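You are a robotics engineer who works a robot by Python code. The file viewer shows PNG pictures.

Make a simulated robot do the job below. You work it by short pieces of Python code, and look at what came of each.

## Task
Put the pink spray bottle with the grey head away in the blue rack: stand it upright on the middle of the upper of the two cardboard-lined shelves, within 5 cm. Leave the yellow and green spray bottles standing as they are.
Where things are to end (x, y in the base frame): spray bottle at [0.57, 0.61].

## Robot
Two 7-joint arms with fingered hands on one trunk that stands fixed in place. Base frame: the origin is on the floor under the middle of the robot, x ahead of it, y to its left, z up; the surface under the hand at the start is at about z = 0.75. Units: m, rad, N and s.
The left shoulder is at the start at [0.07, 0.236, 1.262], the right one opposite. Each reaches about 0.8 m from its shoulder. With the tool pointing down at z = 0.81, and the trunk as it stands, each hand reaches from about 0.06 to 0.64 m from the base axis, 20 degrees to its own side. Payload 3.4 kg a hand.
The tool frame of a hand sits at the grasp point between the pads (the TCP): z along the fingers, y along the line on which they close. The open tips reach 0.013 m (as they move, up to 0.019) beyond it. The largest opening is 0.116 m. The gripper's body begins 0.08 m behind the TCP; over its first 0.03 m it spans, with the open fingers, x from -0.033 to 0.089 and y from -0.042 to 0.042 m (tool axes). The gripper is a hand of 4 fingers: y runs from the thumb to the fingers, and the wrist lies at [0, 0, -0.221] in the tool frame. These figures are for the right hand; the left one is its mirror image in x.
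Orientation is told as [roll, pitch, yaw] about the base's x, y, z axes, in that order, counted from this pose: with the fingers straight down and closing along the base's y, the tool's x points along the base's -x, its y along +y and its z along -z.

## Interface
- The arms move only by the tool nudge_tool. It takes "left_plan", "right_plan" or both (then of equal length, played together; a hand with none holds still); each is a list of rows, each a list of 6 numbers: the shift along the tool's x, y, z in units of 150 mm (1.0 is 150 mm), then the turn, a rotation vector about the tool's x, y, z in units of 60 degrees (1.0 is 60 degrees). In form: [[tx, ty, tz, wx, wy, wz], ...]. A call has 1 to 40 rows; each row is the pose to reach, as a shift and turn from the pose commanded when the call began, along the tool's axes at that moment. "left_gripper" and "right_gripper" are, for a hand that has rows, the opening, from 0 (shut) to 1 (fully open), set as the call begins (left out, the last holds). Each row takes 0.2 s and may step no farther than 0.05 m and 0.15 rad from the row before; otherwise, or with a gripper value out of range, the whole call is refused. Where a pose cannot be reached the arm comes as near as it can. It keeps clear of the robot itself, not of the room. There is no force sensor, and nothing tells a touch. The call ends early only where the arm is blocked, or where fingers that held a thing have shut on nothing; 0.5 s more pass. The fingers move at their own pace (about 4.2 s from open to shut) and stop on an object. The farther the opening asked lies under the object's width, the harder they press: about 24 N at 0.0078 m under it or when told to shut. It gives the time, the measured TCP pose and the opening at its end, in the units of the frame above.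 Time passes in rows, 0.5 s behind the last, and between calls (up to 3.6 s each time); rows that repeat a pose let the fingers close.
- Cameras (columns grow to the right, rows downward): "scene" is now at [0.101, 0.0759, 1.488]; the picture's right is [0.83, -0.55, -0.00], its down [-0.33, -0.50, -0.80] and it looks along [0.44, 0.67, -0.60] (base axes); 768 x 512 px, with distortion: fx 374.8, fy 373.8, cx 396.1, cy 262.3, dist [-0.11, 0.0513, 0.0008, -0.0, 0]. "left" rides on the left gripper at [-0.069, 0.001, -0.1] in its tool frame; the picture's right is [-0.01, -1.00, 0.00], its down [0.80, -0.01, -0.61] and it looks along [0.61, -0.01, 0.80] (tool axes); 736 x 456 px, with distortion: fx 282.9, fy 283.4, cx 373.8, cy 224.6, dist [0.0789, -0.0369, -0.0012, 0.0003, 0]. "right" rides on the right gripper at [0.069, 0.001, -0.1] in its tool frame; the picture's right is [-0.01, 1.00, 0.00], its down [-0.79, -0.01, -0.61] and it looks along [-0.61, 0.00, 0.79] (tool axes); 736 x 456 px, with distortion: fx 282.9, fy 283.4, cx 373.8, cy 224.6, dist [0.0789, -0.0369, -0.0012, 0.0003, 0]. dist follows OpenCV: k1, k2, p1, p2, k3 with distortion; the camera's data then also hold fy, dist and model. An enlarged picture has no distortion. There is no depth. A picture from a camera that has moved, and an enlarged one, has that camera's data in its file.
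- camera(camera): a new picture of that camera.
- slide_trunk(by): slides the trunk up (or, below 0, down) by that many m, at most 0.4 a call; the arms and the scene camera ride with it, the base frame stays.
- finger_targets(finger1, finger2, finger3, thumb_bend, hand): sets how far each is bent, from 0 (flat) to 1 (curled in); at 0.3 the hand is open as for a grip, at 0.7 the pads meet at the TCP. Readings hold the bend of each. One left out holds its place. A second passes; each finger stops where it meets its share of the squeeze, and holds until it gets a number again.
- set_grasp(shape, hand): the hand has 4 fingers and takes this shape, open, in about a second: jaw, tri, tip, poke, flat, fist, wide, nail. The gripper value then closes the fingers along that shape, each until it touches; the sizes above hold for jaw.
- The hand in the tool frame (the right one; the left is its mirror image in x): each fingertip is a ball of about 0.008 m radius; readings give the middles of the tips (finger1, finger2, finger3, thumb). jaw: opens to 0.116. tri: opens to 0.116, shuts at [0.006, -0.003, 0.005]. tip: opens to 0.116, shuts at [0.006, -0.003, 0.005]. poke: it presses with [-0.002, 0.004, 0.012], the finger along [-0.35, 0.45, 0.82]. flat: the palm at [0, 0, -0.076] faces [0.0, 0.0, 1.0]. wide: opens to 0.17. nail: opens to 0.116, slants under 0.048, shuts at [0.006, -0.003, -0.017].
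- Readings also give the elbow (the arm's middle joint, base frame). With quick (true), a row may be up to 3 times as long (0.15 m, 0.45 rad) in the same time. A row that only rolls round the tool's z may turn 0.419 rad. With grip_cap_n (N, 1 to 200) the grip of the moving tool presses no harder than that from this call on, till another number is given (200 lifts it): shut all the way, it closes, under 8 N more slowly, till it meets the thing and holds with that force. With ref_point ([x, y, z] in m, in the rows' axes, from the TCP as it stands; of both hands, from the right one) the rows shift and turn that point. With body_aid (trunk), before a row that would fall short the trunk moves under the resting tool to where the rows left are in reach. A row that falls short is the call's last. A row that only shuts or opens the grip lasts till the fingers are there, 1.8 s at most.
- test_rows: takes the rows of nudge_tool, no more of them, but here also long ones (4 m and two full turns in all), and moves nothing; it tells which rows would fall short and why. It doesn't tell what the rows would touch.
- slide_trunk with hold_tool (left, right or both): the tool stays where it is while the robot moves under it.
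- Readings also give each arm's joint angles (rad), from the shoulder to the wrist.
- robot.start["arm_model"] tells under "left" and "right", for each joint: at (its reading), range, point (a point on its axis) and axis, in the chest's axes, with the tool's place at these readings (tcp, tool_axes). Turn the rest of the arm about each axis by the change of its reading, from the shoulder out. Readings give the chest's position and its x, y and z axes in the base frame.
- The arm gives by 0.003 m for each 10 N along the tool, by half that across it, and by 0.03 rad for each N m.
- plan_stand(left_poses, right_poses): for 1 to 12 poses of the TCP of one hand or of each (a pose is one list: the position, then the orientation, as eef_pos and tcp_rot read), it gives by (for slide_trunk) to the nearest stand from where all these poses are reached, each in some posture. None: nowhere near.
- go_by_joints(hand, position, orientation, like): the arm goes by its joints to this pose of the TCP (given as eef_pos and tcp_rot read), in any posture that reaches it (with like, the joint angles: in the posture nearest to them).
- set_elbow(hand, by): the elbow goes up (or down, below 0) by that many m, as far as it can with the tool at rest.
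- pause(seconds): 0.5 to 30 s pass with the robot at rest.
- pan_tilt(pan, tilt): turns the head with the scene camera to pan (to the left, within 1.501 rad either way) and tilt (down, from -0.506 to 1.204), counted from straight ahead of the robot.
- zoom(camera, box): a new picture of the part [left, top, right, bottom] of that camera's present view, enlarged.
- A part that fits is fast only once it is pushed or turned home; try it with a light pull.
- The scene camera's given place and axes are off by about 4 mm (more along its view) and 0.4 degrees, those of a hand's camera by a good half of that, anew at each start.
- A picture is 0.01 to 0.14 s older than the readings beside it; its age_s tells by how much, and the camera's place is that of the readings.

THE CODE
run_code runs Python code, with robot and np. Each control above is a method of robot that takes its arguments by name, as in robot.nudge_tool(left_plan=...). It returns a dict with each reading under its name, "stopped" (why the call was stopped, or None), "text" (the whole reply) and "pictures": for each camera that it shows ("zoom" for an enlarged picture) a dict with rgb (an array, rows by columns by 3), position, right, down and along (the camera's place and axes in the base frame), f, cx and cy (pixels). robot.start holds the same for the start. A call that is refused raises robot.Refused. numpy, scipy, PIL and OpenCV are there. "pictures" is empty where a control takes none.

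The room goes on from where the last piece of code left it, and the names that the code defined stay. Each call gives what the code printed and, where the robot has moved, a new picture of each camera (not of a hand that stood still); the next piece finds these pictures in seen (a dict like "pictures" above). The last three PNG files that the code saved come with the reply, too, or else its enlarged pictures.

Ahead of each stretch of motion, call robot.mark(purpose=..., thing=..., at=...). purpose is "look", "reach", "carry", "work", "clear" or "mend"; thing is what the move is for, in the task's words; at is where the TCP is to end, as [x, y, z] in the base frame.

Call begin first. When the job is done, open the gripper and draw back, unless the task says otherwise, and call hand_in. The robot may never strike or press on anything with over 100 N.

Request:
begin()

```text
The code runs in /workdir/runs/start0.
clock: 0.0
left_eef_pos: [0.2569, 0.3235, 1.3105]
left_tcp_rot: [0.0, 0.002, 0.0]
left_width: 0.1158
left_shape: jaw
left_bend: [0.3, 0.3, 0.3, 0.3]
left_fingertips: [[-0.0188, 0.0666, 0.0047], [0.0191, 0.0661, 0.0057], [0.0187, -0.066, 0.005], [-0.0189, -0.0655, 0.0047]]
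left_joint angles: [0.531, 2.133, 0.244, 2.098, -0.675, 1.925, -0.962]
left_elbow: [0.0166, 0.4626, 1.4031]
right_eef_pos: [0.405, 0.0763, 1.3732]
right_tcp_rot: [-0.002, 0.001, -0.001]
right_width: 0.116
right_shape: jaw
right_bend: [0.3, 0.3, 0.3, 0.3]
right_fingertips: [[0.019, 0.0659, 0.0049], [-0.0185, 0.0666, 0.0056], [-0.0186, -0.0661, 0.0059], [0.0189, -0.0663, 0.0053]]
right_joint angles: [2.447, -0.236, -1.787, 0.677, -0.689, 1.967, 2.571]
right_elbow: [0.2397, -0.1462, 1.4557]
trunk travel left (down, up): [-0.769, 0.171]
chest position: [0.0019, 0.0023, 1.2637]
chest axes: [[1.0, 0.0004, -0.0016], [-0.0004, 1.0, -0.0017], [0.0016, 0.0017, 1.0]]
head pan, tilt: [0.984, 0.642]
at 0 s; pictures: scene, right, left
```

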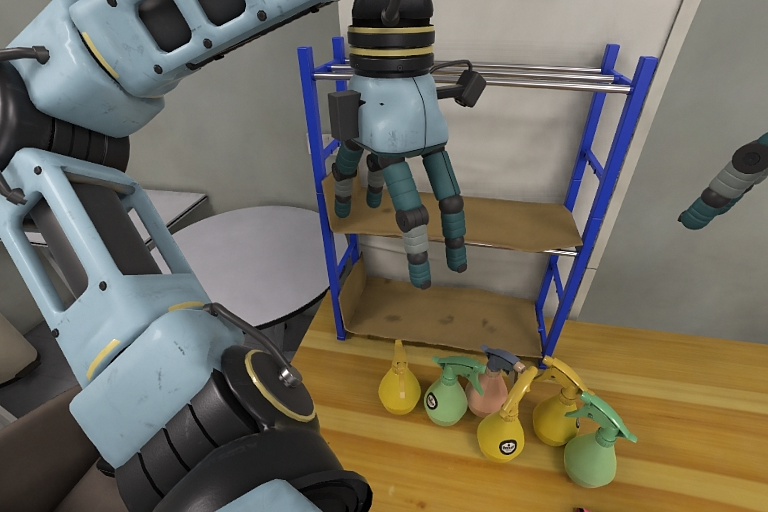

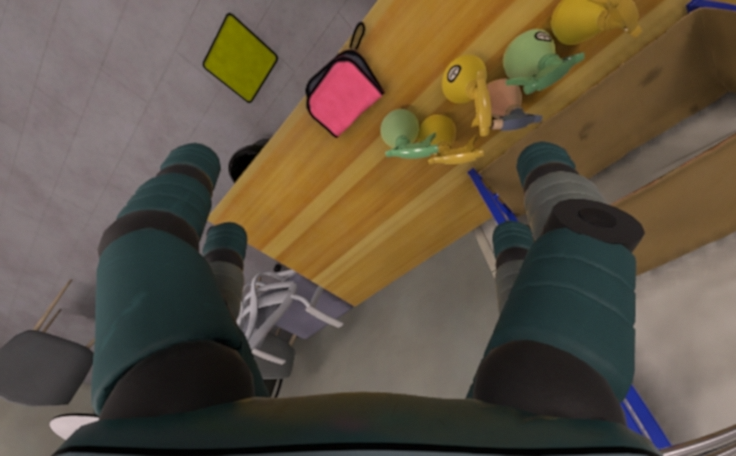

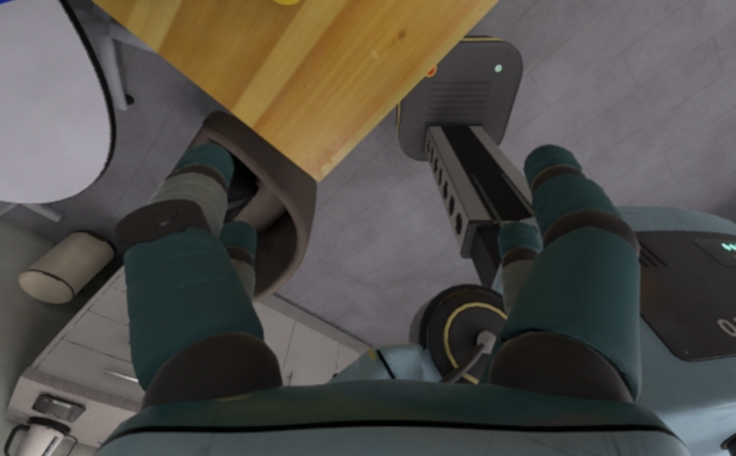

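```python
import json
from PIL import Image
s=robot.start
print(s.keys())
for k,v in s['pictures'].items():
    print(k,{a:(b if a!='rgb' else b.shape) for a,b in v.items()})
print(s['arm_model'])
z1=robot.zoom(camera='scene',box=[360,310,660,510])
z2=robot.zoom(camera='right',box=[370,0,660,180])
z3=robot.zoom(camera='scene',box=[280,20,680,380])
for z in (z1,z2,z3):
    print(z['text']); print({a:(b if a!='rgb' else b.shape) for a,b in z['pictures']['zoom'].items()})
```

```text
dict_keys(['stopped', 'text', 'clock', 'left_eef_pos', 'left_tcp_rot', 'left_width', 'left_shape', 'left_bend', 'left_fingertips', 'left_joint angles', 'left_elbow', 'right_eef_pos', 'right_tcp_rot', 'right_width', 'right_shape', 'right_bend', 'right_fingertips', 'right_joint angles', 'right_elbow', 'trunk travel left (down, up)', 'chest position', 'chest axes', 'head pan, tilt', 'pictures', 'arm_model'])
scene {'position': array([0.101 , 0.0759, 1.488 ]), 'right': array([ 8.335e-01, -5.525e-01, -4.000e-04]), 'down': array([-0.3322, -0.5007, -0.7993]), 'along': array([ 0.4414,  0.6664, -0.6009]), 'f': 374.8, 'cx': 396.1, 'cy': 262.3, 'fy': 373.8, 'dist': array([-0.11  ,  0.0513,  0.0008, -0.    ,  0.    ]), 'model': 'radial', 'age_s': 0.035, 'rgb': (512, 768, 3)}
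right {'position': array([0.3366, 0.0771, 1.4726]), 'right': array([ 7.8e-03,  1.0e+00, -8.0e-04]), 'down': array([ 0.7959, -0.0058,  0.6055]), 'along': array([ 0.6055, -0.0053, -0.7958]), 'f': 282.9, 'cx': 373.8, 'cy': 224.6, 'fy': 283.4, 'dist': array([ 0.0789, -0.0369, -0.0012,  0.0003,  0.    ]), 'model': 'radial', 'age_s': 0.015, 'rgb': (456, 736, 3)}
left {'position': array([0.3267, 0.3228, 1.4107]), 'right': array([ 1.02e-02, -1.00e+00,  1.00e-04]), 'down': array([-0.7939, -0.008 ,  0.6081]), 'along': array([-0.608 , -0.0062, -0.7939]), 'f': 282.9, 'cx': 373.8, 'cy': 224.6, 'fy': 283.4, 'dist': array([ 0.0789, -0.0369, -0.0012,  0.0003,  0.    ]), 'model': 'radial', 'age_s': 0.028, 'rgb': (456, 736, 3)}
{'left': {'at': [0.5311, 2.13349, 0.2447, 2.09719, -0.67492, 1.92545, -0.96255], 'range': [[-1.15192, 2.96706], [-0.40143, 2.56563], [-2.56563, 2.56563], [0.03491, 2.51327], [-2.86234, 2.86234], [-2.00713, 2.00713], [-3.00197, 3.00197]], 'point': [[0.068, 0.1671, 0.0005], [0.068, 0.234, 0.0006], [0.0457, 0.3033, 0.0384], [0.0149, 0.4613, 0.1458], [0.0933, 0.4282, 0.2006], [0.252, 0.3173, 0.2722], [0.2521, 0.3175, 0.2172]], 'axis': [[0.0, -1.0, -0.0017], [0.8614, -0.0009, 0.5079], [0.2709, -0.8451, -0.4609], [0.6255, 0.5185, -0.583], [-0.7687, 0.5373, -0.347], [0.5717, 0.8204, 0.0038], [-0.0019, -0.0033, 1.0]], 'slides': [False, False, False, False, False, False, False], 'tcp': [0.2524, 0.3181, 0.0508], 'tool_axes': [[-1.0, 0.0003, -0.0019], [0.0003, 1.0, 0.0033], [0.0019, 0.0033, -1.0]]}, 'right': {'at': [2.44625, -0.23544, -1.78809, 0.67684, -0.68941, 1.96646, 2.57157], 'range': [[-1.15192, 2.96706], [-0.40143, 2.56563], [-2.56563, 2.56563], [0.03491, 2.51327], [-2.86234, 2.86234], [-2.00713, 2.00713], [-3.00197, 3.00197]], 'point': [[0.068, -0.1713, -0.0001], [0.068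, -0.2382, -0.0002], [0.119, -0.2192, 0.0612], [0.2386, -0.1475, 0.1955], [0.2976, -0.0892, 0.2536], [0.4002, 0.0709, 0.3337], [0.4003, 0.071, 0.2787]], 'axis': [[0.0, -1.0, -0.0017], [0.7689, 0.0011, -0.6394], [0.6217, 0.232, 0.7481], [-0.783, 0.2086, 0.586], [0.4973, 0.7759, 0.3882], [-0.8419, 0.5397, -0.0002], [0.0018, 0.0024, -1.0]], 'slides': [False, False, False, False, False, False, False], 'tcp': [0.4006, 0.0714, 0.1123], 'tool_axes': [[-1.0, 0.0001, -0.0018], [0.0001, 1.0, 0.0024], [0.0018, 0.0024, -1.0]]}}
2.38 times; it has an f, cx and cy of its own
{'position': array([0.101 , 0.0759, 1.488 ]), 'right': array([ 8.335e-01, -5.525e-01, -4.000e-04]), 'down': array([-0.3322, -0.5007, -0.7993]), 'along': array([ 0.4414,  0.6664, -0.6009]), 'f': 891.2, 'cx': 95.6, 'cy': -114.1, 'age_s': 0.035, 'rgb': (512, 768, 3)}
2.61 times; it has an f, cx and cy of its own
{'position': array([0.3366, 0.0771, 1.4726]), 'right': array([ 7.8e-03,  1.0e+00, -8.0e-04]), 'down': array([ 0.7959, -0.0058,  0.6055]), 'along': array([ 0.6055, -0.0053, -0.7958]), 'f': 739.0, 'cx': 12.5, 'cy': 564.9, 'age_s': 0.015, 'rgb': (454, 736, 3)}
1.34 times; it has an f, cx and cy of its own
{'position': array([0.101 , 0.0759, 1.488 ]), 'right': array([ 8.335e-01, -5.525e-01, -4.000e-04]), 'down': array([-0.3322, -0.5007, -0.7993]), 'along': array([ 0.4414,  0.6664, -0.6009]), 'f': 500.7, 'cx': 263.5, 'cy': 345.7, 'age_s': 0.035, 'rgb': (512, 768, 3)}
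at 0 s; pictures: 002_zoom.png, 003_zoom.png, 004_zoom.png
```

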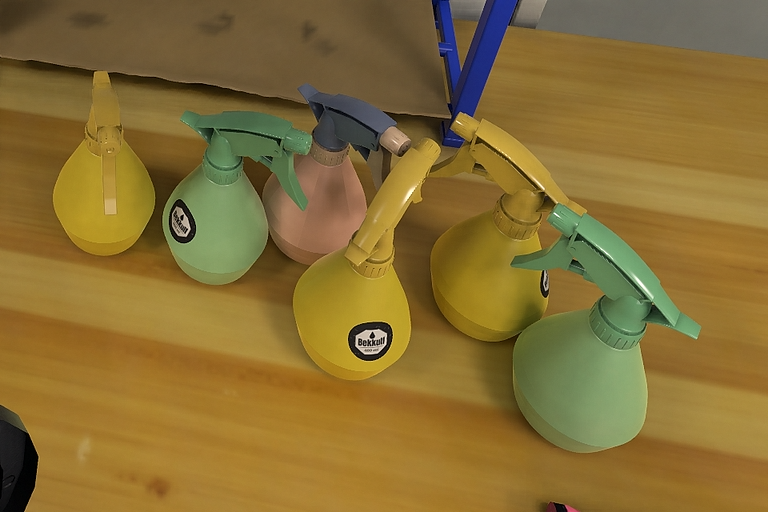

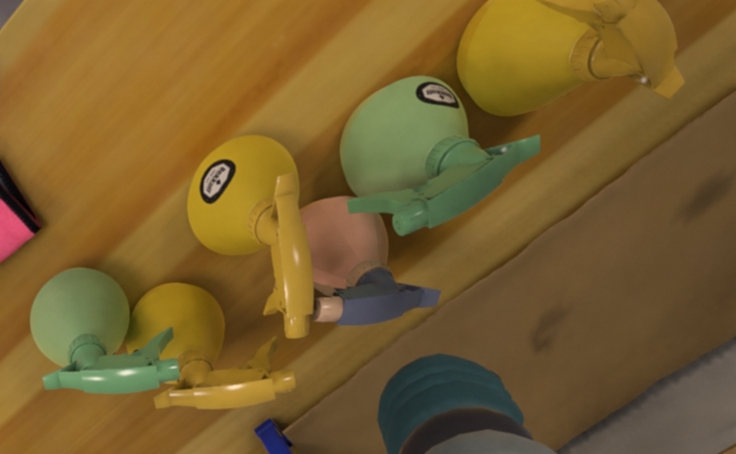

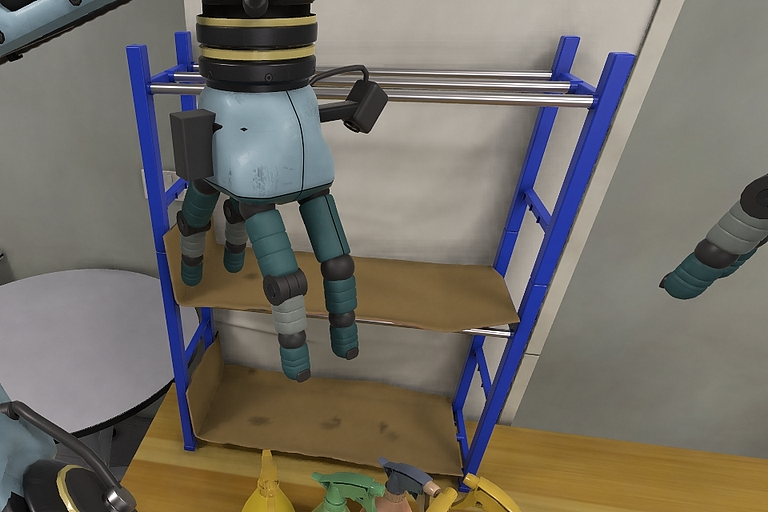

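```python
import cv2
Z1=z1['pictures']['zoom'];Z2=z2['pictures']['zoom'];Z3=z3['pictures']['zoom']
S0=s['pictures']['scene'];R0=s['pictures']['right'];L0=s['pictures']['left']
def ray(c,u,v):
    if 'dist' in c:
        K=np.array([[c['f'],0,c['cx']],[0,c['fy'],c['cy']],[0,0,1]])
        p=cv2.undistortPoints(np.array([[[u,v]]],float),K,np.array(c['dist']))[0,0]
    else: p=((u-c['cx'])/c['f'],(v-c['cy'])/c['f'])
    d=p[0]*c['right']+p[1]*c['down']+c['along']
    return np.array(c['position']),d/np.linalg.norm(d)
def onz(c,u,v,z):
    o,d=ray(c,u,v); return o+d*(z-o[2])/d[2]
def tri(*obs):
    A=np.zeros((3,3));b=np.zeros(3)
    for c,u,v in obs:
        o,d=ray(c,u,v);M=np.eye(3)-np.outer(d,d);A+=M;b+=M@o
    p=np.linalg.solve(A,b)
    e=[np.linalg.norm(np.cross(p-ray(c,u,v)[0],ray(c,u,v)[1])) for c,u,v in obs]
    return p.round(4),np.round(e,4)
def proj(c,P):
    P=np.atleast_2d(np.array(P,float))-c['position']
    X=np.stack([P@c['right'],P@c['down'],P@c['along']],1)
    K=np.array([[c['f'],0,c['cx']],[0,c.get('fy',c['f']),c['cy']],[0,0,1]])
    return cv2.projectPoints(X,np.zeros(3),np.zeros(3),K,np.array(c.get('dist',np.zeros(5))))[0][:,0]
z4=robot.zoom(camera='scene',box=[440,335,560,415]);Z4=z4['pictures']['zoom']
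z5=robot.zoom(camera='right',box=[450,65,570,140]);Z5=z5['pictures']['zoom']
z6=robot.zoom(camera='right',box=[436,0,736,456]);Z6=z6['pictures']['zoom']
print(tri((Z1,402,144),(Z2,316,309)))
print(tri((Z1,303,88),(Z2,438,297)))
print(tri((Z1,448,147),(Z2,268,428)))
```

```text
(array([0.5103, 0.2901, 0.9484]), array([0.0006, 0.0006]))
(array([0.5131, 0.3898, 0.9136]), array([0.0021, 0.0021]))
(array([0.7109, 0.3516, 0.7332]), array([0.0033, 0.0033]))
at 0 s; pictures: 005_zoom.png, 006_zoom.png, 007_zoom.png
```

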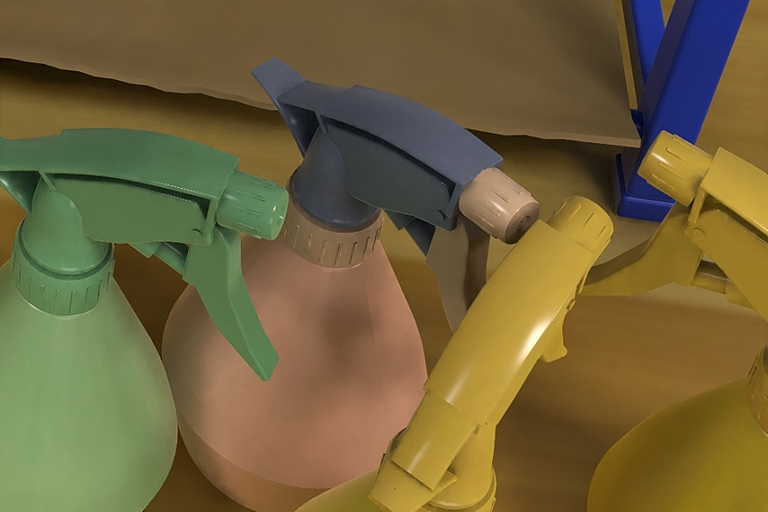

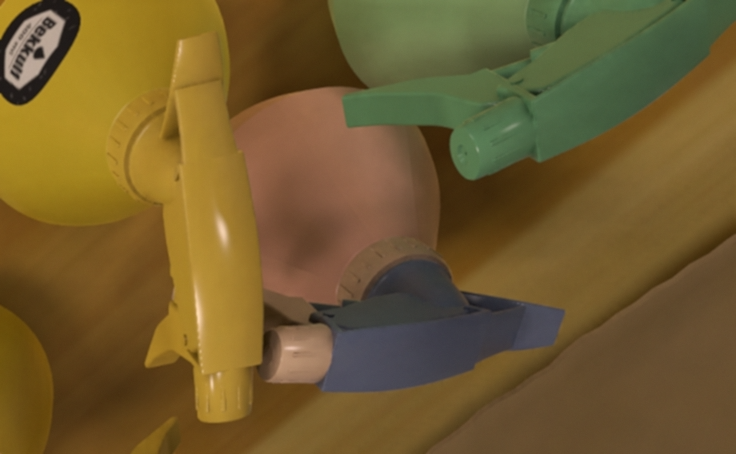

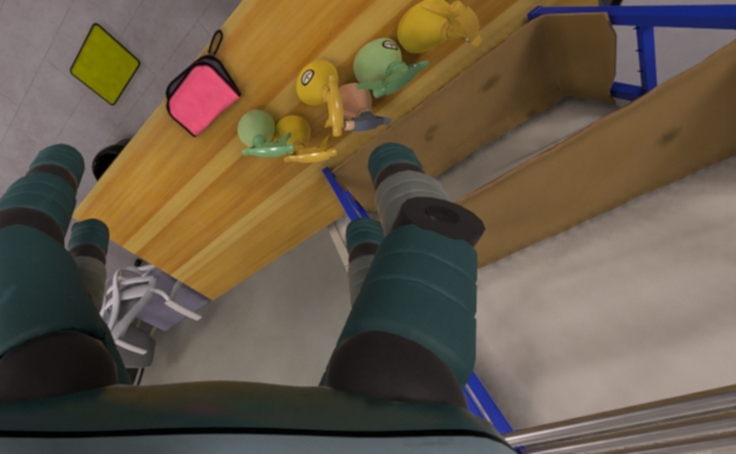

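```python
print('pink nozzle tip',tri((Z4,524,222),(Z5,266,355)))
print('pink head top front corner near (-x)',tri((Z4,461,186),(Z5,334,331)))
print('pink head top front corner far (+x)',tri((Z4,502,158),(Z5,324,391)))
print('pink tail -x',tri((Z4,251,72),(Z5,565,310)))
print('pink tail +x',tri((Z4,275,58),(Z5,556,344)))
print('pink collar',tri((Z4,334,216),(Z5,398,290)))
print('green nozzle tip',tri((Z4,281,212),(Z5,464,154)))
print('green trigger tip',tri((Z4,271,372),(Z5,346,110)))
print('yellow nozzle tip',tri((Z4,590,208),(Z5,224,418)))
print('yellow tail',tri((Z1,353,260),(Z2,287,176)))
print('yellow collar',tri((Z1,373,262),(Z2,270,223)))
print('green tail',tri((Z1,183,118),(Z2,539,145)))
print('green collar',tri((Z1,222,168),(Z2,452,160)))
print('yel2 nozzle',tri((Z1,456,122),(Z2,294,380)))
print('yel2 tail',tri((Z1,584,211),(Z2,156,400)))
print('yel2 collar',tri((Z1,518,216),(Z2,193,369)))
print('yel2 trig',tri((Z1,428,174),(Z2,274,338)))
print('green2 nozzle',tri((Z1,555,213),(Z2,178,369)))
print('green2 tail',tri((Z1,697,332),(Z2,45,382)))
print('pink body',tri((Z1,315,212),(Z2,340,243)))
print('green body',tri((Z1,215,228),(Z2,402,138)))
print('yel body',tri((Z1,351,317),(Z2,243,195)))
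print('rack FL foot',tri((Z3,190,449),(Z6,531,14)))
print('rack FR foot',tri((Z4,640,210),(Z2,266,425)))
for c,u,v in [(Z4,620,217),(Z4,660,222),(Z3,185,450),(Z3,196,451)]:
    print(onz(c,u,v,0.75),onz(c,u,v,0.74))
za=robot.zoom(camera='scene',box=[480,160,660,280]);ZA=za['pictures']['zoom']
zb=robot.zoom(camera='right',box=[600,60,736,330]);ZB=zb['pictures']['zoom']
zc=robot.zoom(camera='right',box=[600,250,736,456]);ZC=zc['pictures']['zoom']
```

```text
pink nozzle tip (array([0.5112, 0.2884, 0.9468]), array([0.0006, 0.0006]))
pink head top front corner near (-x) (array([0.5031, 0.3056, 0.9502]), array([0.0005, 0.0005]))
pink head top front corner far (+x) (array([0.5207, 0.3064, 0.9506]), array([0.0012, 0.0012]))
pink tail -x (array([0.5088, 0.3915, 0.9131]), array([0.0014, 0.0014]))
pink tail +x (array([0.519 , 0.3914, 0.914 ]), array([0.0018, 0.0018]))
pink collar (array([0.5112, 0.3508, 0.8826]), array([0.0023, 0.0023]))
green nozzle tip (array([0.4553, 0.3297, 0.9473]), array([0.001, 0.001]))
green trigger tip (array([0.4585, 0.3232, 0.8747]), array([0.0016, 0.0016]))
yellow nozzle tip (array([0.5301, 0.2804, 0.9476]), array([0.0001, 0.0001]))
yellow tail (array([0.4303, 0.2578, 0.9205]), array([0.002, 0.002]))
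yellow collar (array([0.4701, 0.266 , 0.8719]), array([0.004, 0.004]))
green tail (array([0.4147, 0.4246, 0.9087]), array([0.0032, 0.0032]))
green collar (array([0.4286, 0.388 , 0.8742]), array([0.003, 0.003]))
yel2 nozzle (array([0.5654, 0.2863, 0.9421]), array([0.0018, 0.0018]))
yel2 tail (array([0.5873, 0.1886, 0.9292]), array([0.0005, 0.0005]))
yel2 collar (array([0.5793, 0.2236, 0.8867]), array([0.0008, 0.0008]))
yel2 trig (array([0.5548, 0.2866, 0.8835]), array([0.0007, 0.0007]))
green2 nozzle (array([0.5541, 0.1967, 0.9474]), array([0.0012, 0.0012]))
green2 tail (array([0.5748, 0.1003, 0.9216]), array([0.0001, 0.0001]))
pink body (array([0.4983, 0.3438, 0.8151]), array([0.006, 0.006]))
green body (array([0.4243, 0.3823, 0.7998]), array([0.0028, 0.0028]))
yel body (array([0.4653, 0.2648, 0.7964]), array([0.0026, 0.0026]))
rack FL foot (array([0.3469, 0.7101, 0.7387]), array([0.0029, 0.0029]))
rack FR foot (array([0.6937, 0.3406, 0.7612]), array([0.0011, 0.0011]))
[0.69327746 0.3456014  0.75      ] [0.7013029  0.34925589 0.74      ]
[0.70441757 0.33539644 0.75      ] [0.71259396 0.33891265 0.74      ]
[0.33328908 0.69981823 0.75      ] [0.33643663 0.7082724  0.74      ]
[0.3497419  0.68590649 0.75      ] [0.35311238 0.69417217 0.74      ]
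at 0 s; pictures: 008_zoom.png, 009_zoom.png, 010_zoom.png
```

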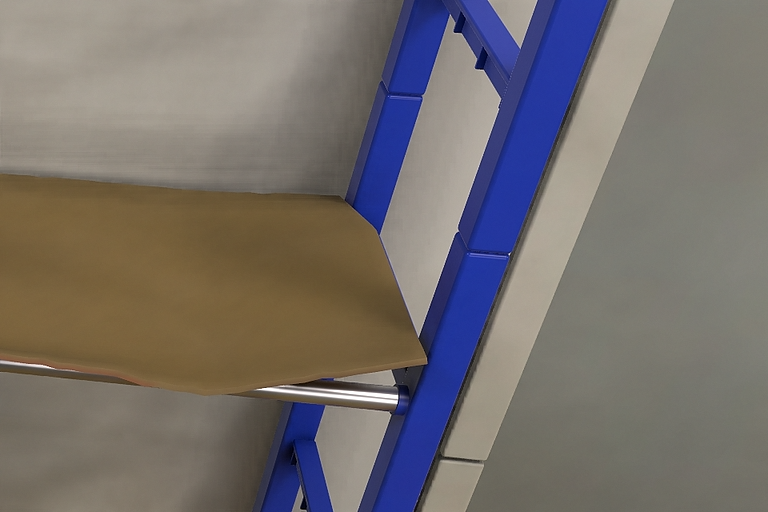

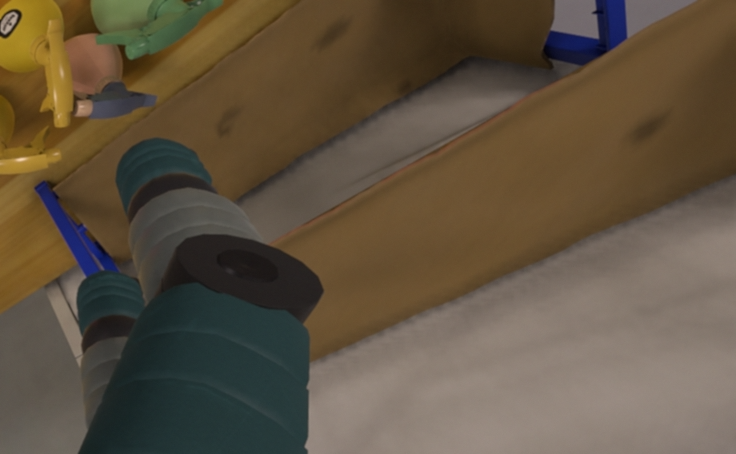

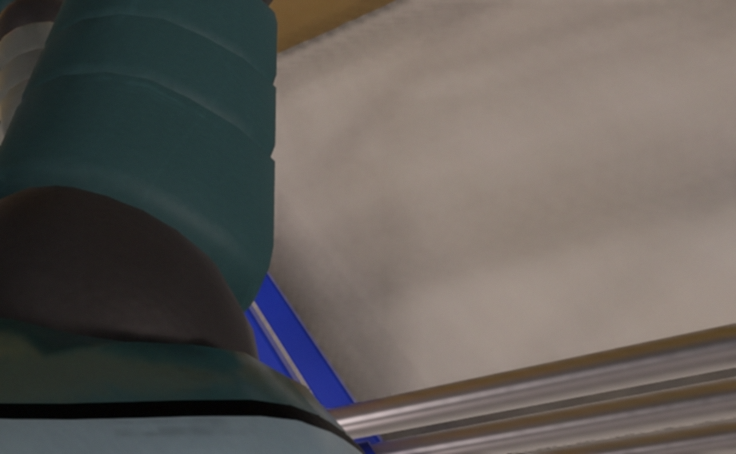

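```python
FL=np.array([0.3415,0.693,0.75]);FR=np.array([0.699,0.3405,0.75])
e=(FR-FL)/np.linalg.norm(FR-FL);n=np.array([-e[1],e[0],0]);print(e,n)
def onplane(c,u,v,p0,nn):
    o,d=ray(c,u,v);return o+d*((p0-o)@nn)/(d@nn)
def rk(p): return np.array([(p-FL)@e,(p-FL)@n,p[2]]).round(3)
for name,c,u,v,off in [('FL top',Z3,133,46,0),('FR top',Z3,623,54,0),('top rod R',Z3,594,102,0.012),('top rod L',Z3,151,89,0.012),('mid rod R',ZA,400,400,0.012),('card FR',ZA,426,360,0.0),('card FL',Z3,178,305,0),('card front mid',ZA,210,393,0),('card front mid2',Z3,320,314,0),('joint FR',ZA,488,254,0),('joint FL',Z3,160,253,0),('low card FR',Z4,640,146,0)]:
    p=onplane(c,u,v,FL+n*off,n);print(name,p.round(3),rk(p))
for name,c,u,v,off in [('BR top',Z3,570,37,0),('joint BR',ZA,405,96,0),('card BR',ZA,343,197,-0.01),('card BR2',ZA,378,233,-0.01),('card FR',ZA,426,360,-0.01)]:
    p=onplane(c,u,v,FR+e*off,e);print(name,p.round(3),rk(p))
for z in (1.04,1.05,1.06,1.07,1.08):
    print(z,[rk(onz(c,u,v,z)) for c,u,v in [(ZB,270,243),(ZB,500,110),(ZB,690,3),(ZB,312,360),(ZB,730,175),(ZA,426,360),(ZA,343,197),(ZA,0,175),(ZA,0,360),(Z3,178,305),(Z3,320,314),(Z3,360,258)]])
```

```text
[ 0.71206875 -0.70210975  0.        ] [0.70210975 0.71206875 0.        ]
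FL top [0.338 0.697 1.42 ] [-0.005 -0.     1.42 ]
FR top [0.694 0.346 1.423] [0.495 0.    1.423]
top rod R [0.698 0.358 1.378] [0.489 0.012 1.378]
top rod L [0.353 0.698 1.374] [0.005 0.012 1.374]
mid rod R [0.699 0.357 1.083] [0.49  0.012 1.083]
card FR [0.691 0.349 1.114] [ 0.49  -0.     1.114]
card FL [0.349 0.686 1.08 ] [0.011 0.    1.08 ]
card front mid [0.629 0.41  1.084] [ 0.404 -0.     1.084]
card front mid2 [0.502 0.534 1.091] [0.226 0.    1.091]
joint FR [0.697 0.342 1.169] [0.499 0.    1.169]
joint FL [0.336 0.698 1.165] [-0.007 -0.     1.165]
low card FR [0.692 0.347 0.792] [0.492 0.    0.792]
BR top [0.839 0.482 1.419] [0.502 0.199 1.419]
joint BR [0.826 0.47  1.161] [0.502 0.181 1.161]
card BR [0.832 0.489 1.092] [0.492 0.199 1.092]
card BR2 [0.778 0.435 1.111] [0.492 0.122 1.111]
card FR [0.695 0.351 1.111] [0.492 0.004 1.111]
1.04 [array([0.342, 0.056, 1.04 ]), array([0.147, 0.054, 1.04 ]), array([0.03 , 0.056, 1.04 ]), array([0.371, 0.281, 1.04 ]), array([0.005, 0.29 , 1.04 ]), array([0.535, 0.12 , 1.04 ]), array([0.522, 0.305, 1.04 ]), array([0.308, 0.294, 1.04 ]), array([0.311, 0.076, 1.04 ]), array([-0.014,  0.06 ,  1.04 ]), array([0.221, 0.078, 1.04 ]), array([0.277, 0.29 , 1.04 ])]
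1.05 [array([0.344, 0.044, 1.05 ]), array([0.154, 0.043, 1.05 ]), array([0.039, 0.045, 1.05 ]), array([0.373, 0.264, 1.05 ]), array([0.015, 0.273, 1.05 ]), array([0.529, 0.103, 1.05 ]), array([0.516, 0.284, 1.05 ]), array([0.307, 0.274, 1.05 ]), array([0.31 , 0.061, 1.05 ]), array([-0.008,  0.045,  1.05 ]), array([0.222, 0.063, 1.05 ]), array([0.277, 0.27 , 1.05 ])]
1.06 [array([0.346, 0.033, 1.06 ]), array([0.16 , 0.031, 1.06 ]), array([0.048, 0.033, 1.06 ]), array([0.374, 0.248, 1.06 ]), array([0.024, 0.256, 1.06 ]), array([0.523, 0.087, 1.06 ]), array([0.511, 0.264, 1.06 ]), array([0.306, 0.254, 1.06 ]), array([0.309, 0.045, 1.06 ]), array([-0.002,  0.03 ,  1.06 ]), array([0.223, 0.048, 1.06 ]), array([0.276, 0.25 , 1.06 ])]
1.07 [array([0.348, 0.021, 1.07 ]), array([0.167, 0.02 , 1.07 ]), array([0.057, 0.022, 1.07 ]), array([0.375, 0.231, 1.07 ]), array([0.034, 0.239, 1.07 ]), array([0.517, 0.071, 1.07 ]), array([0.505, 0.244, 1.07 ]), array([0.305, 0.234, 1.07 ]), array([0.308, 0.03 , 1.07 ]), array([0.004, 0.015, 1.07 ]), array([0.224, 0.032, 1.07 ]), array([0.276, 0.23 , 1.07 ])]
1.08 [array([0.35, 0.01, 1.08]), array([0.174, 0.008, 1.08 ]), array([0.067, 0.01 , 1.08 ]), array([0.377, 0.214, 1.08 ]), array([0.044, 0.223, 1.08 ]), array([0.511, 0.055, 1.08 ]), array([0.499, 0.223, 1.08 ]), array([0.304, 0.213, 1.08 ]), array([0.307, 0.015, 1.08 ]), array([1.00e-02, 1.00e-03, 1.08e+00]), array([0.225, 0.017, 1.08 ]), array([0.276, 0.21 , 1.08 ])]
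at 0 s; pictures: none, as the robot has not moved
```

```python
for nm,c,u,v in [('corner',L0,318,181),('near edge',L0,497,2),('left edge',L0,82,2),('left edge s',S0,300,350),('near edge r',R0,375,3),('near edge r2',R0,212,217),('pouch',R0,383,93),('pouch',R0,355,52),('pouch',R0,307,88),('pouch',R0,337,136),('loop',R0,361,23),('yel0 base',L0,286,4)]:
    p=onz(c,u,v,0.748);print(nm,p.round(3),rk(p))
print('yel0 collar',tri((Z1,104,138),(Z2,592,55)))
print('yel0 nozzle',tri((Z1,101,73),(Z2,676,88)))
print('yel0 body',tri((Z1,104,200),(Z2,520,55)))
# hand camera's extent
for u,v in [(388,95),(373,81),(366,133),(345,124),(360,67)]:
    for y in (0.31,0.3235,0.337):
        print((u,v),(onplane(Z3,u,v,np.array([0,y,0]),np.array([0,1.,0]))-np.array(s['left_eef_pos'])).round(3),end=' ')
    print()
# side profile of the pink head (near side plane x=0.502)
for nm,u,v,x in [('plate front low',449,230,0.503),('plate front top',455,185,0.503),('plate rear top',325,122,0.503),('plate rear low',348,190,0.503),('top rear',315,110,0.502),('top mid',390,140,0.501),('tail step',277,100,0.505),('collar L',286,190,0.511),('collar R',382,222,0.511),('collar top near',325,227,0.498),('collar low near',325,266,0.498)]:
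    print(nm,onplane(Z4,u,v,np.array([x,0,0]),np.array([1.,0,0])).round(4))
zd=robot.zoom(camera='scene',box=[300,40,520,300]);ZD=zd['pictures']['zoom']
ze=robot.zoom(camera='left',box=[100,0,560,200]);ZE=ze['pictures']['zoom']
zf=robot.zoom(camera='scene',box=[540,380,660,495]);ZF=zf['pictures']['zoom']
```

```text
corner [-0.038  0.466  0.748] [-0.111 -0.428  0.748]
near edge [0.324 0.101 0.748] [ 0.403 -0.434  0.748]
left edge [0.318 0.85  0.748] [-0.127  0.095  0.748]
left edge s [0.238 0.723 0.748] [-0.095 -0.052  0.748]
near edge r [0.339 0.079 0.748] [ 0.43  -0.439  0.748]
near edge r2 [ 0.855 -0.428  0.748] [ 1.153 -0.438  0.748]
pouch [0.5   0.097 0.748] [ 0.532 -0.313  0.748]
pouch [0.42  0.035 0.748] [ 0.517 -0.414  0.748]
pouch [ 0.489 -0.08   0.748] [ 0.648 -0.447  0.748]
pouch [ 0.6   -0.021  0.748] [ 0.685 -0.326  0.748]
loop [0.37  0.05  0.748] [ 0.472 -0.438  0.748]
yel0 base [0.318 0.481 0.748] [ 0.132 -0.167  0.748]
yel0 collar (array([0.3677, 0.4664, 0.8677]), array([0.0006, 0.0006]))
yel0 nozzle (array([0.3828, 0.495 , 0.9148]), array([0.0025, 0.0025]))
yel0 body (array([0.3723, 0.4731, 0.7681]), array([0.0016, 0.0016]))
(388, 95) [ 0.089 -0.014  0.117] (388, 95) [0.103 0.    0.114] (388, 95) [0.117 0.013 0.11 ] 
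(373, 81) [ 0.075 -0.014  0.126] (373, 81) [0.088 0.    0.123] (373, 81) [0.102 0.013 0.12 ] 
(366, 133) [ 0.074 -0.014  0.098] (366, 133) [0.088 0.    0.093] (366, 133) [0.101 0.013 0.088] 
(345, 124) [ 0.056 -0.014  0.105] (345, 124) [0.069 0.    0.101] (345, 124) [0.081 0.013 0.097] 
(360, 67) [ 0.064 -0.014  0.134] (360, 67) [0.076 0.    0.131] (360, 67) [0.089 0.013 0.129] 
plate front low [0.503  0.3046 0.9301]
plate front top [0.503  0.3069 0.9486]
plate rear top [0.503  0.3546 0.9278]
plate rear low [0.503  0.3408 0.9094]
top rear [0.502  0.3584 0.9303]
top mid [0.501  0.3299 0.9463]
tail step [0.505  0.3752 0.9161]
collar L [0.511  0.3686 0.8733]
collar R [0.511  0.3315 0.8979]
collar top near [0.498  0.3422 0.8931]
collar low near [0.498  0.3387 0.877 ]
at 0 s; pictures: 011_zoom.png, 012_zoom.png, 013_zoom.png
```

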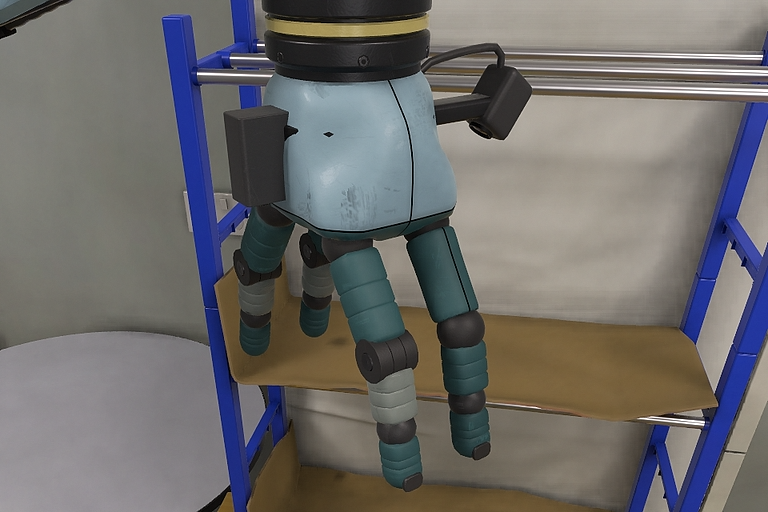

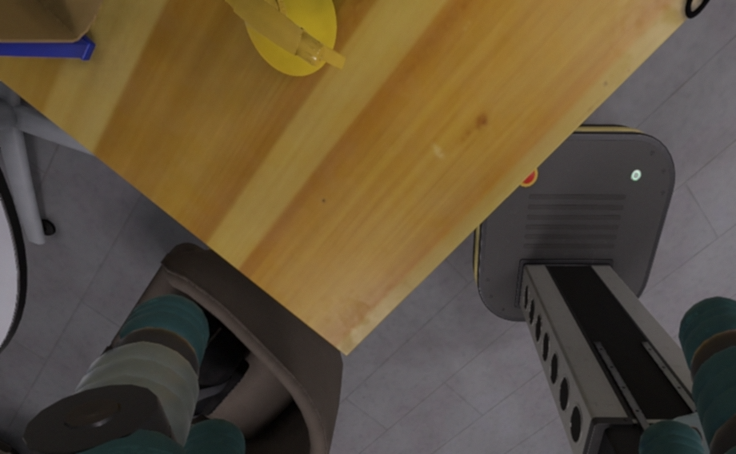

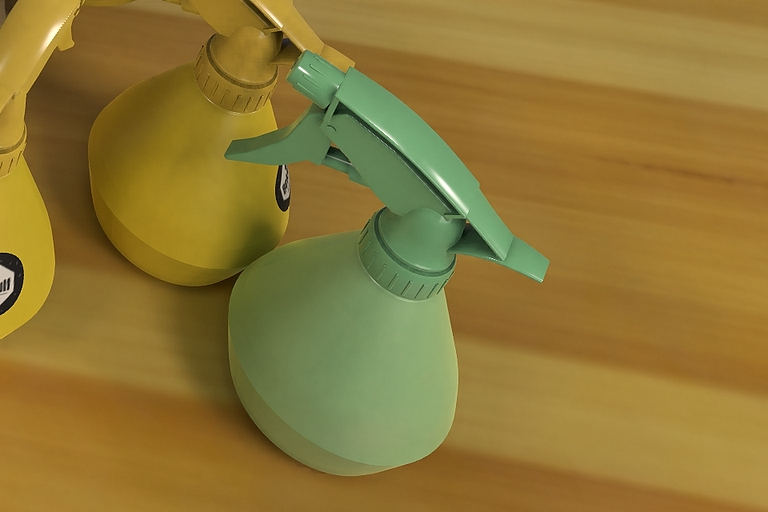

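```python
from scipy.spatial.transform import Rotation as Rot, Slerp
from PIL import ImageDraw
def draw_bottle(c,xy,z0,prof,img=None,col=(255,0,0)):
    im=img or Image.fromarray(c['rgb'].copy());d=ImageDraw.Draw(im)
    t=np.linspace(0,2*np.pi,60)
    for h,r in prof:
        P=np.stack([xy[0]+r*np.cos(t),xy[1]+r*np.sin(t),0*t+z0+h],1)
        d.line([tuple(q) for q in proj(c,P)],fill=col)
    return im
prof=[(0,0.033),(0.04,0.047),(0.125,0.0165),(0.141,0.0165)]
bots={'pink':(0.5125,0.352),'green':(0.432,0.389),'yel':(0.468,0.265),'yel2':(0.579,0.225),'green2':(0.567,0.137)}
for nm,c in (('a',Z1),('b',Z2),('c',Z4)):
    im=None
    for b in bots.values(): im=draw_bottle(c,b,0.75,prof,im)
    im.resize((im.width*3//2,im.height*3//2)).save(f'fit_{nm}.png')
RD=np.array([[-1,0,0],[0,1,0],[0,0,-1.]])
def Rrpy(r): return Rot.from_euler('xyz',r).as_matrix()@RD
def ori(yaw,lean): # lean: degrees the fingers swing from straight down toward the heading yaw
    return Rrpy([0,-np.radians(lean),np.radians(yaw)])
def rpy(R): return Rot.from_matrix(R@RD.T).as_euler('xyz')
cmd={'p':np.array(s['left_eef_pos']),'R':Rrpy(s['left_tcp_rot'])}
def rows(poses):
    out=[]
    for p,R in poses:
        out.append(list(cmd['R'].T@(np.array(p)-cmd['p'])/0.15)+list(Rot.from_matrix(cmd['R'].T@R).as_rotvec()/np.radians(60)))
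    return [[float(x) for x in r] for r in out]
for spot,psi in [((0.27,0.33),0),((0.27,0.33),20),((0.22,0.5),30)]:
    P=[((0.512,0.336,1.03),ori(-90,6)),((0.512,0.336,0.925),ori(-90,6)),((0.53,0.35,1.16),ori(-90,6)),((0.4,0.35,1.16),ori(-45,6)),((*spot,1.12),ori(psi,6)),((*spot,0.925),ori(psi,6)),((*spot,0.91),ori(psi,45)),((*spot,0.885),ori(psi,85)),((*spot,1.1),ori(psi,85)),((0.4,0.44,1.25),ori(45,85)),((0.575,0.603,1.25),ori(45,85))]
    r=robot.test_rows(left_plan=rows(P));print(spot,psi,r['text'])
```

```text
(0.27, 0.33) 0 left hand would fall short: row 5, 6, 7, 8, 9, 10, 11 (row 5: joint 4 at its end (1 is at the shoulder); short by 0.02 m and 0.122 rad; another posture of the arm reaches the last pose; with body_aid the robot looks for a place from which the rows are in reach)
left fingertips at the last pose, as now bent (base frame): [[0.532, 0.652, 1.271], [0.529, 0.65, 1.233], [0.623, 0.556, 1.233], [0.625, 0.559, 1.271]]
(0.27, 0.33) 20 left hand would fall short: row 5, 6, 7, 8, 9, 10, 11 (row 5: joint 4 at its end (1 is at the shoulder); short by 0.023 m and 0.175 rad; another posture of the arm reaches the last pose; with body_aid the robot looks for a place from which the rows are in reach)
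left fingertips at the last pose, as now bent (base frame): [[0.532, 0.652, 1.271], [0.529, 0.65, 1.233], [0.623, 0.556, 1.233], [0.625, 0.559, 1.271]]
(0.22, 0.5) 30 left hand would fall short: row 7, 8, 9, 10, 11 (row 7: joint 2, 5 at its end (1 is at the shoulder); short by 0.003 m and 0.105 rad; another posture of the arm reaches the last pose; with body_aid the robot looks for a place from which the rows are in reach)
left fingertips at the last pose, as now bent (base frame): [[0.532, 0.652, 1.271], [0.529, 0.65, 1.233], [0.623, 0.556, 1.233], [0.625, 0.559, 1.271]]
at 0 s; pictures: scene, fit_a.png, fit_b.png, fit_c.png
```

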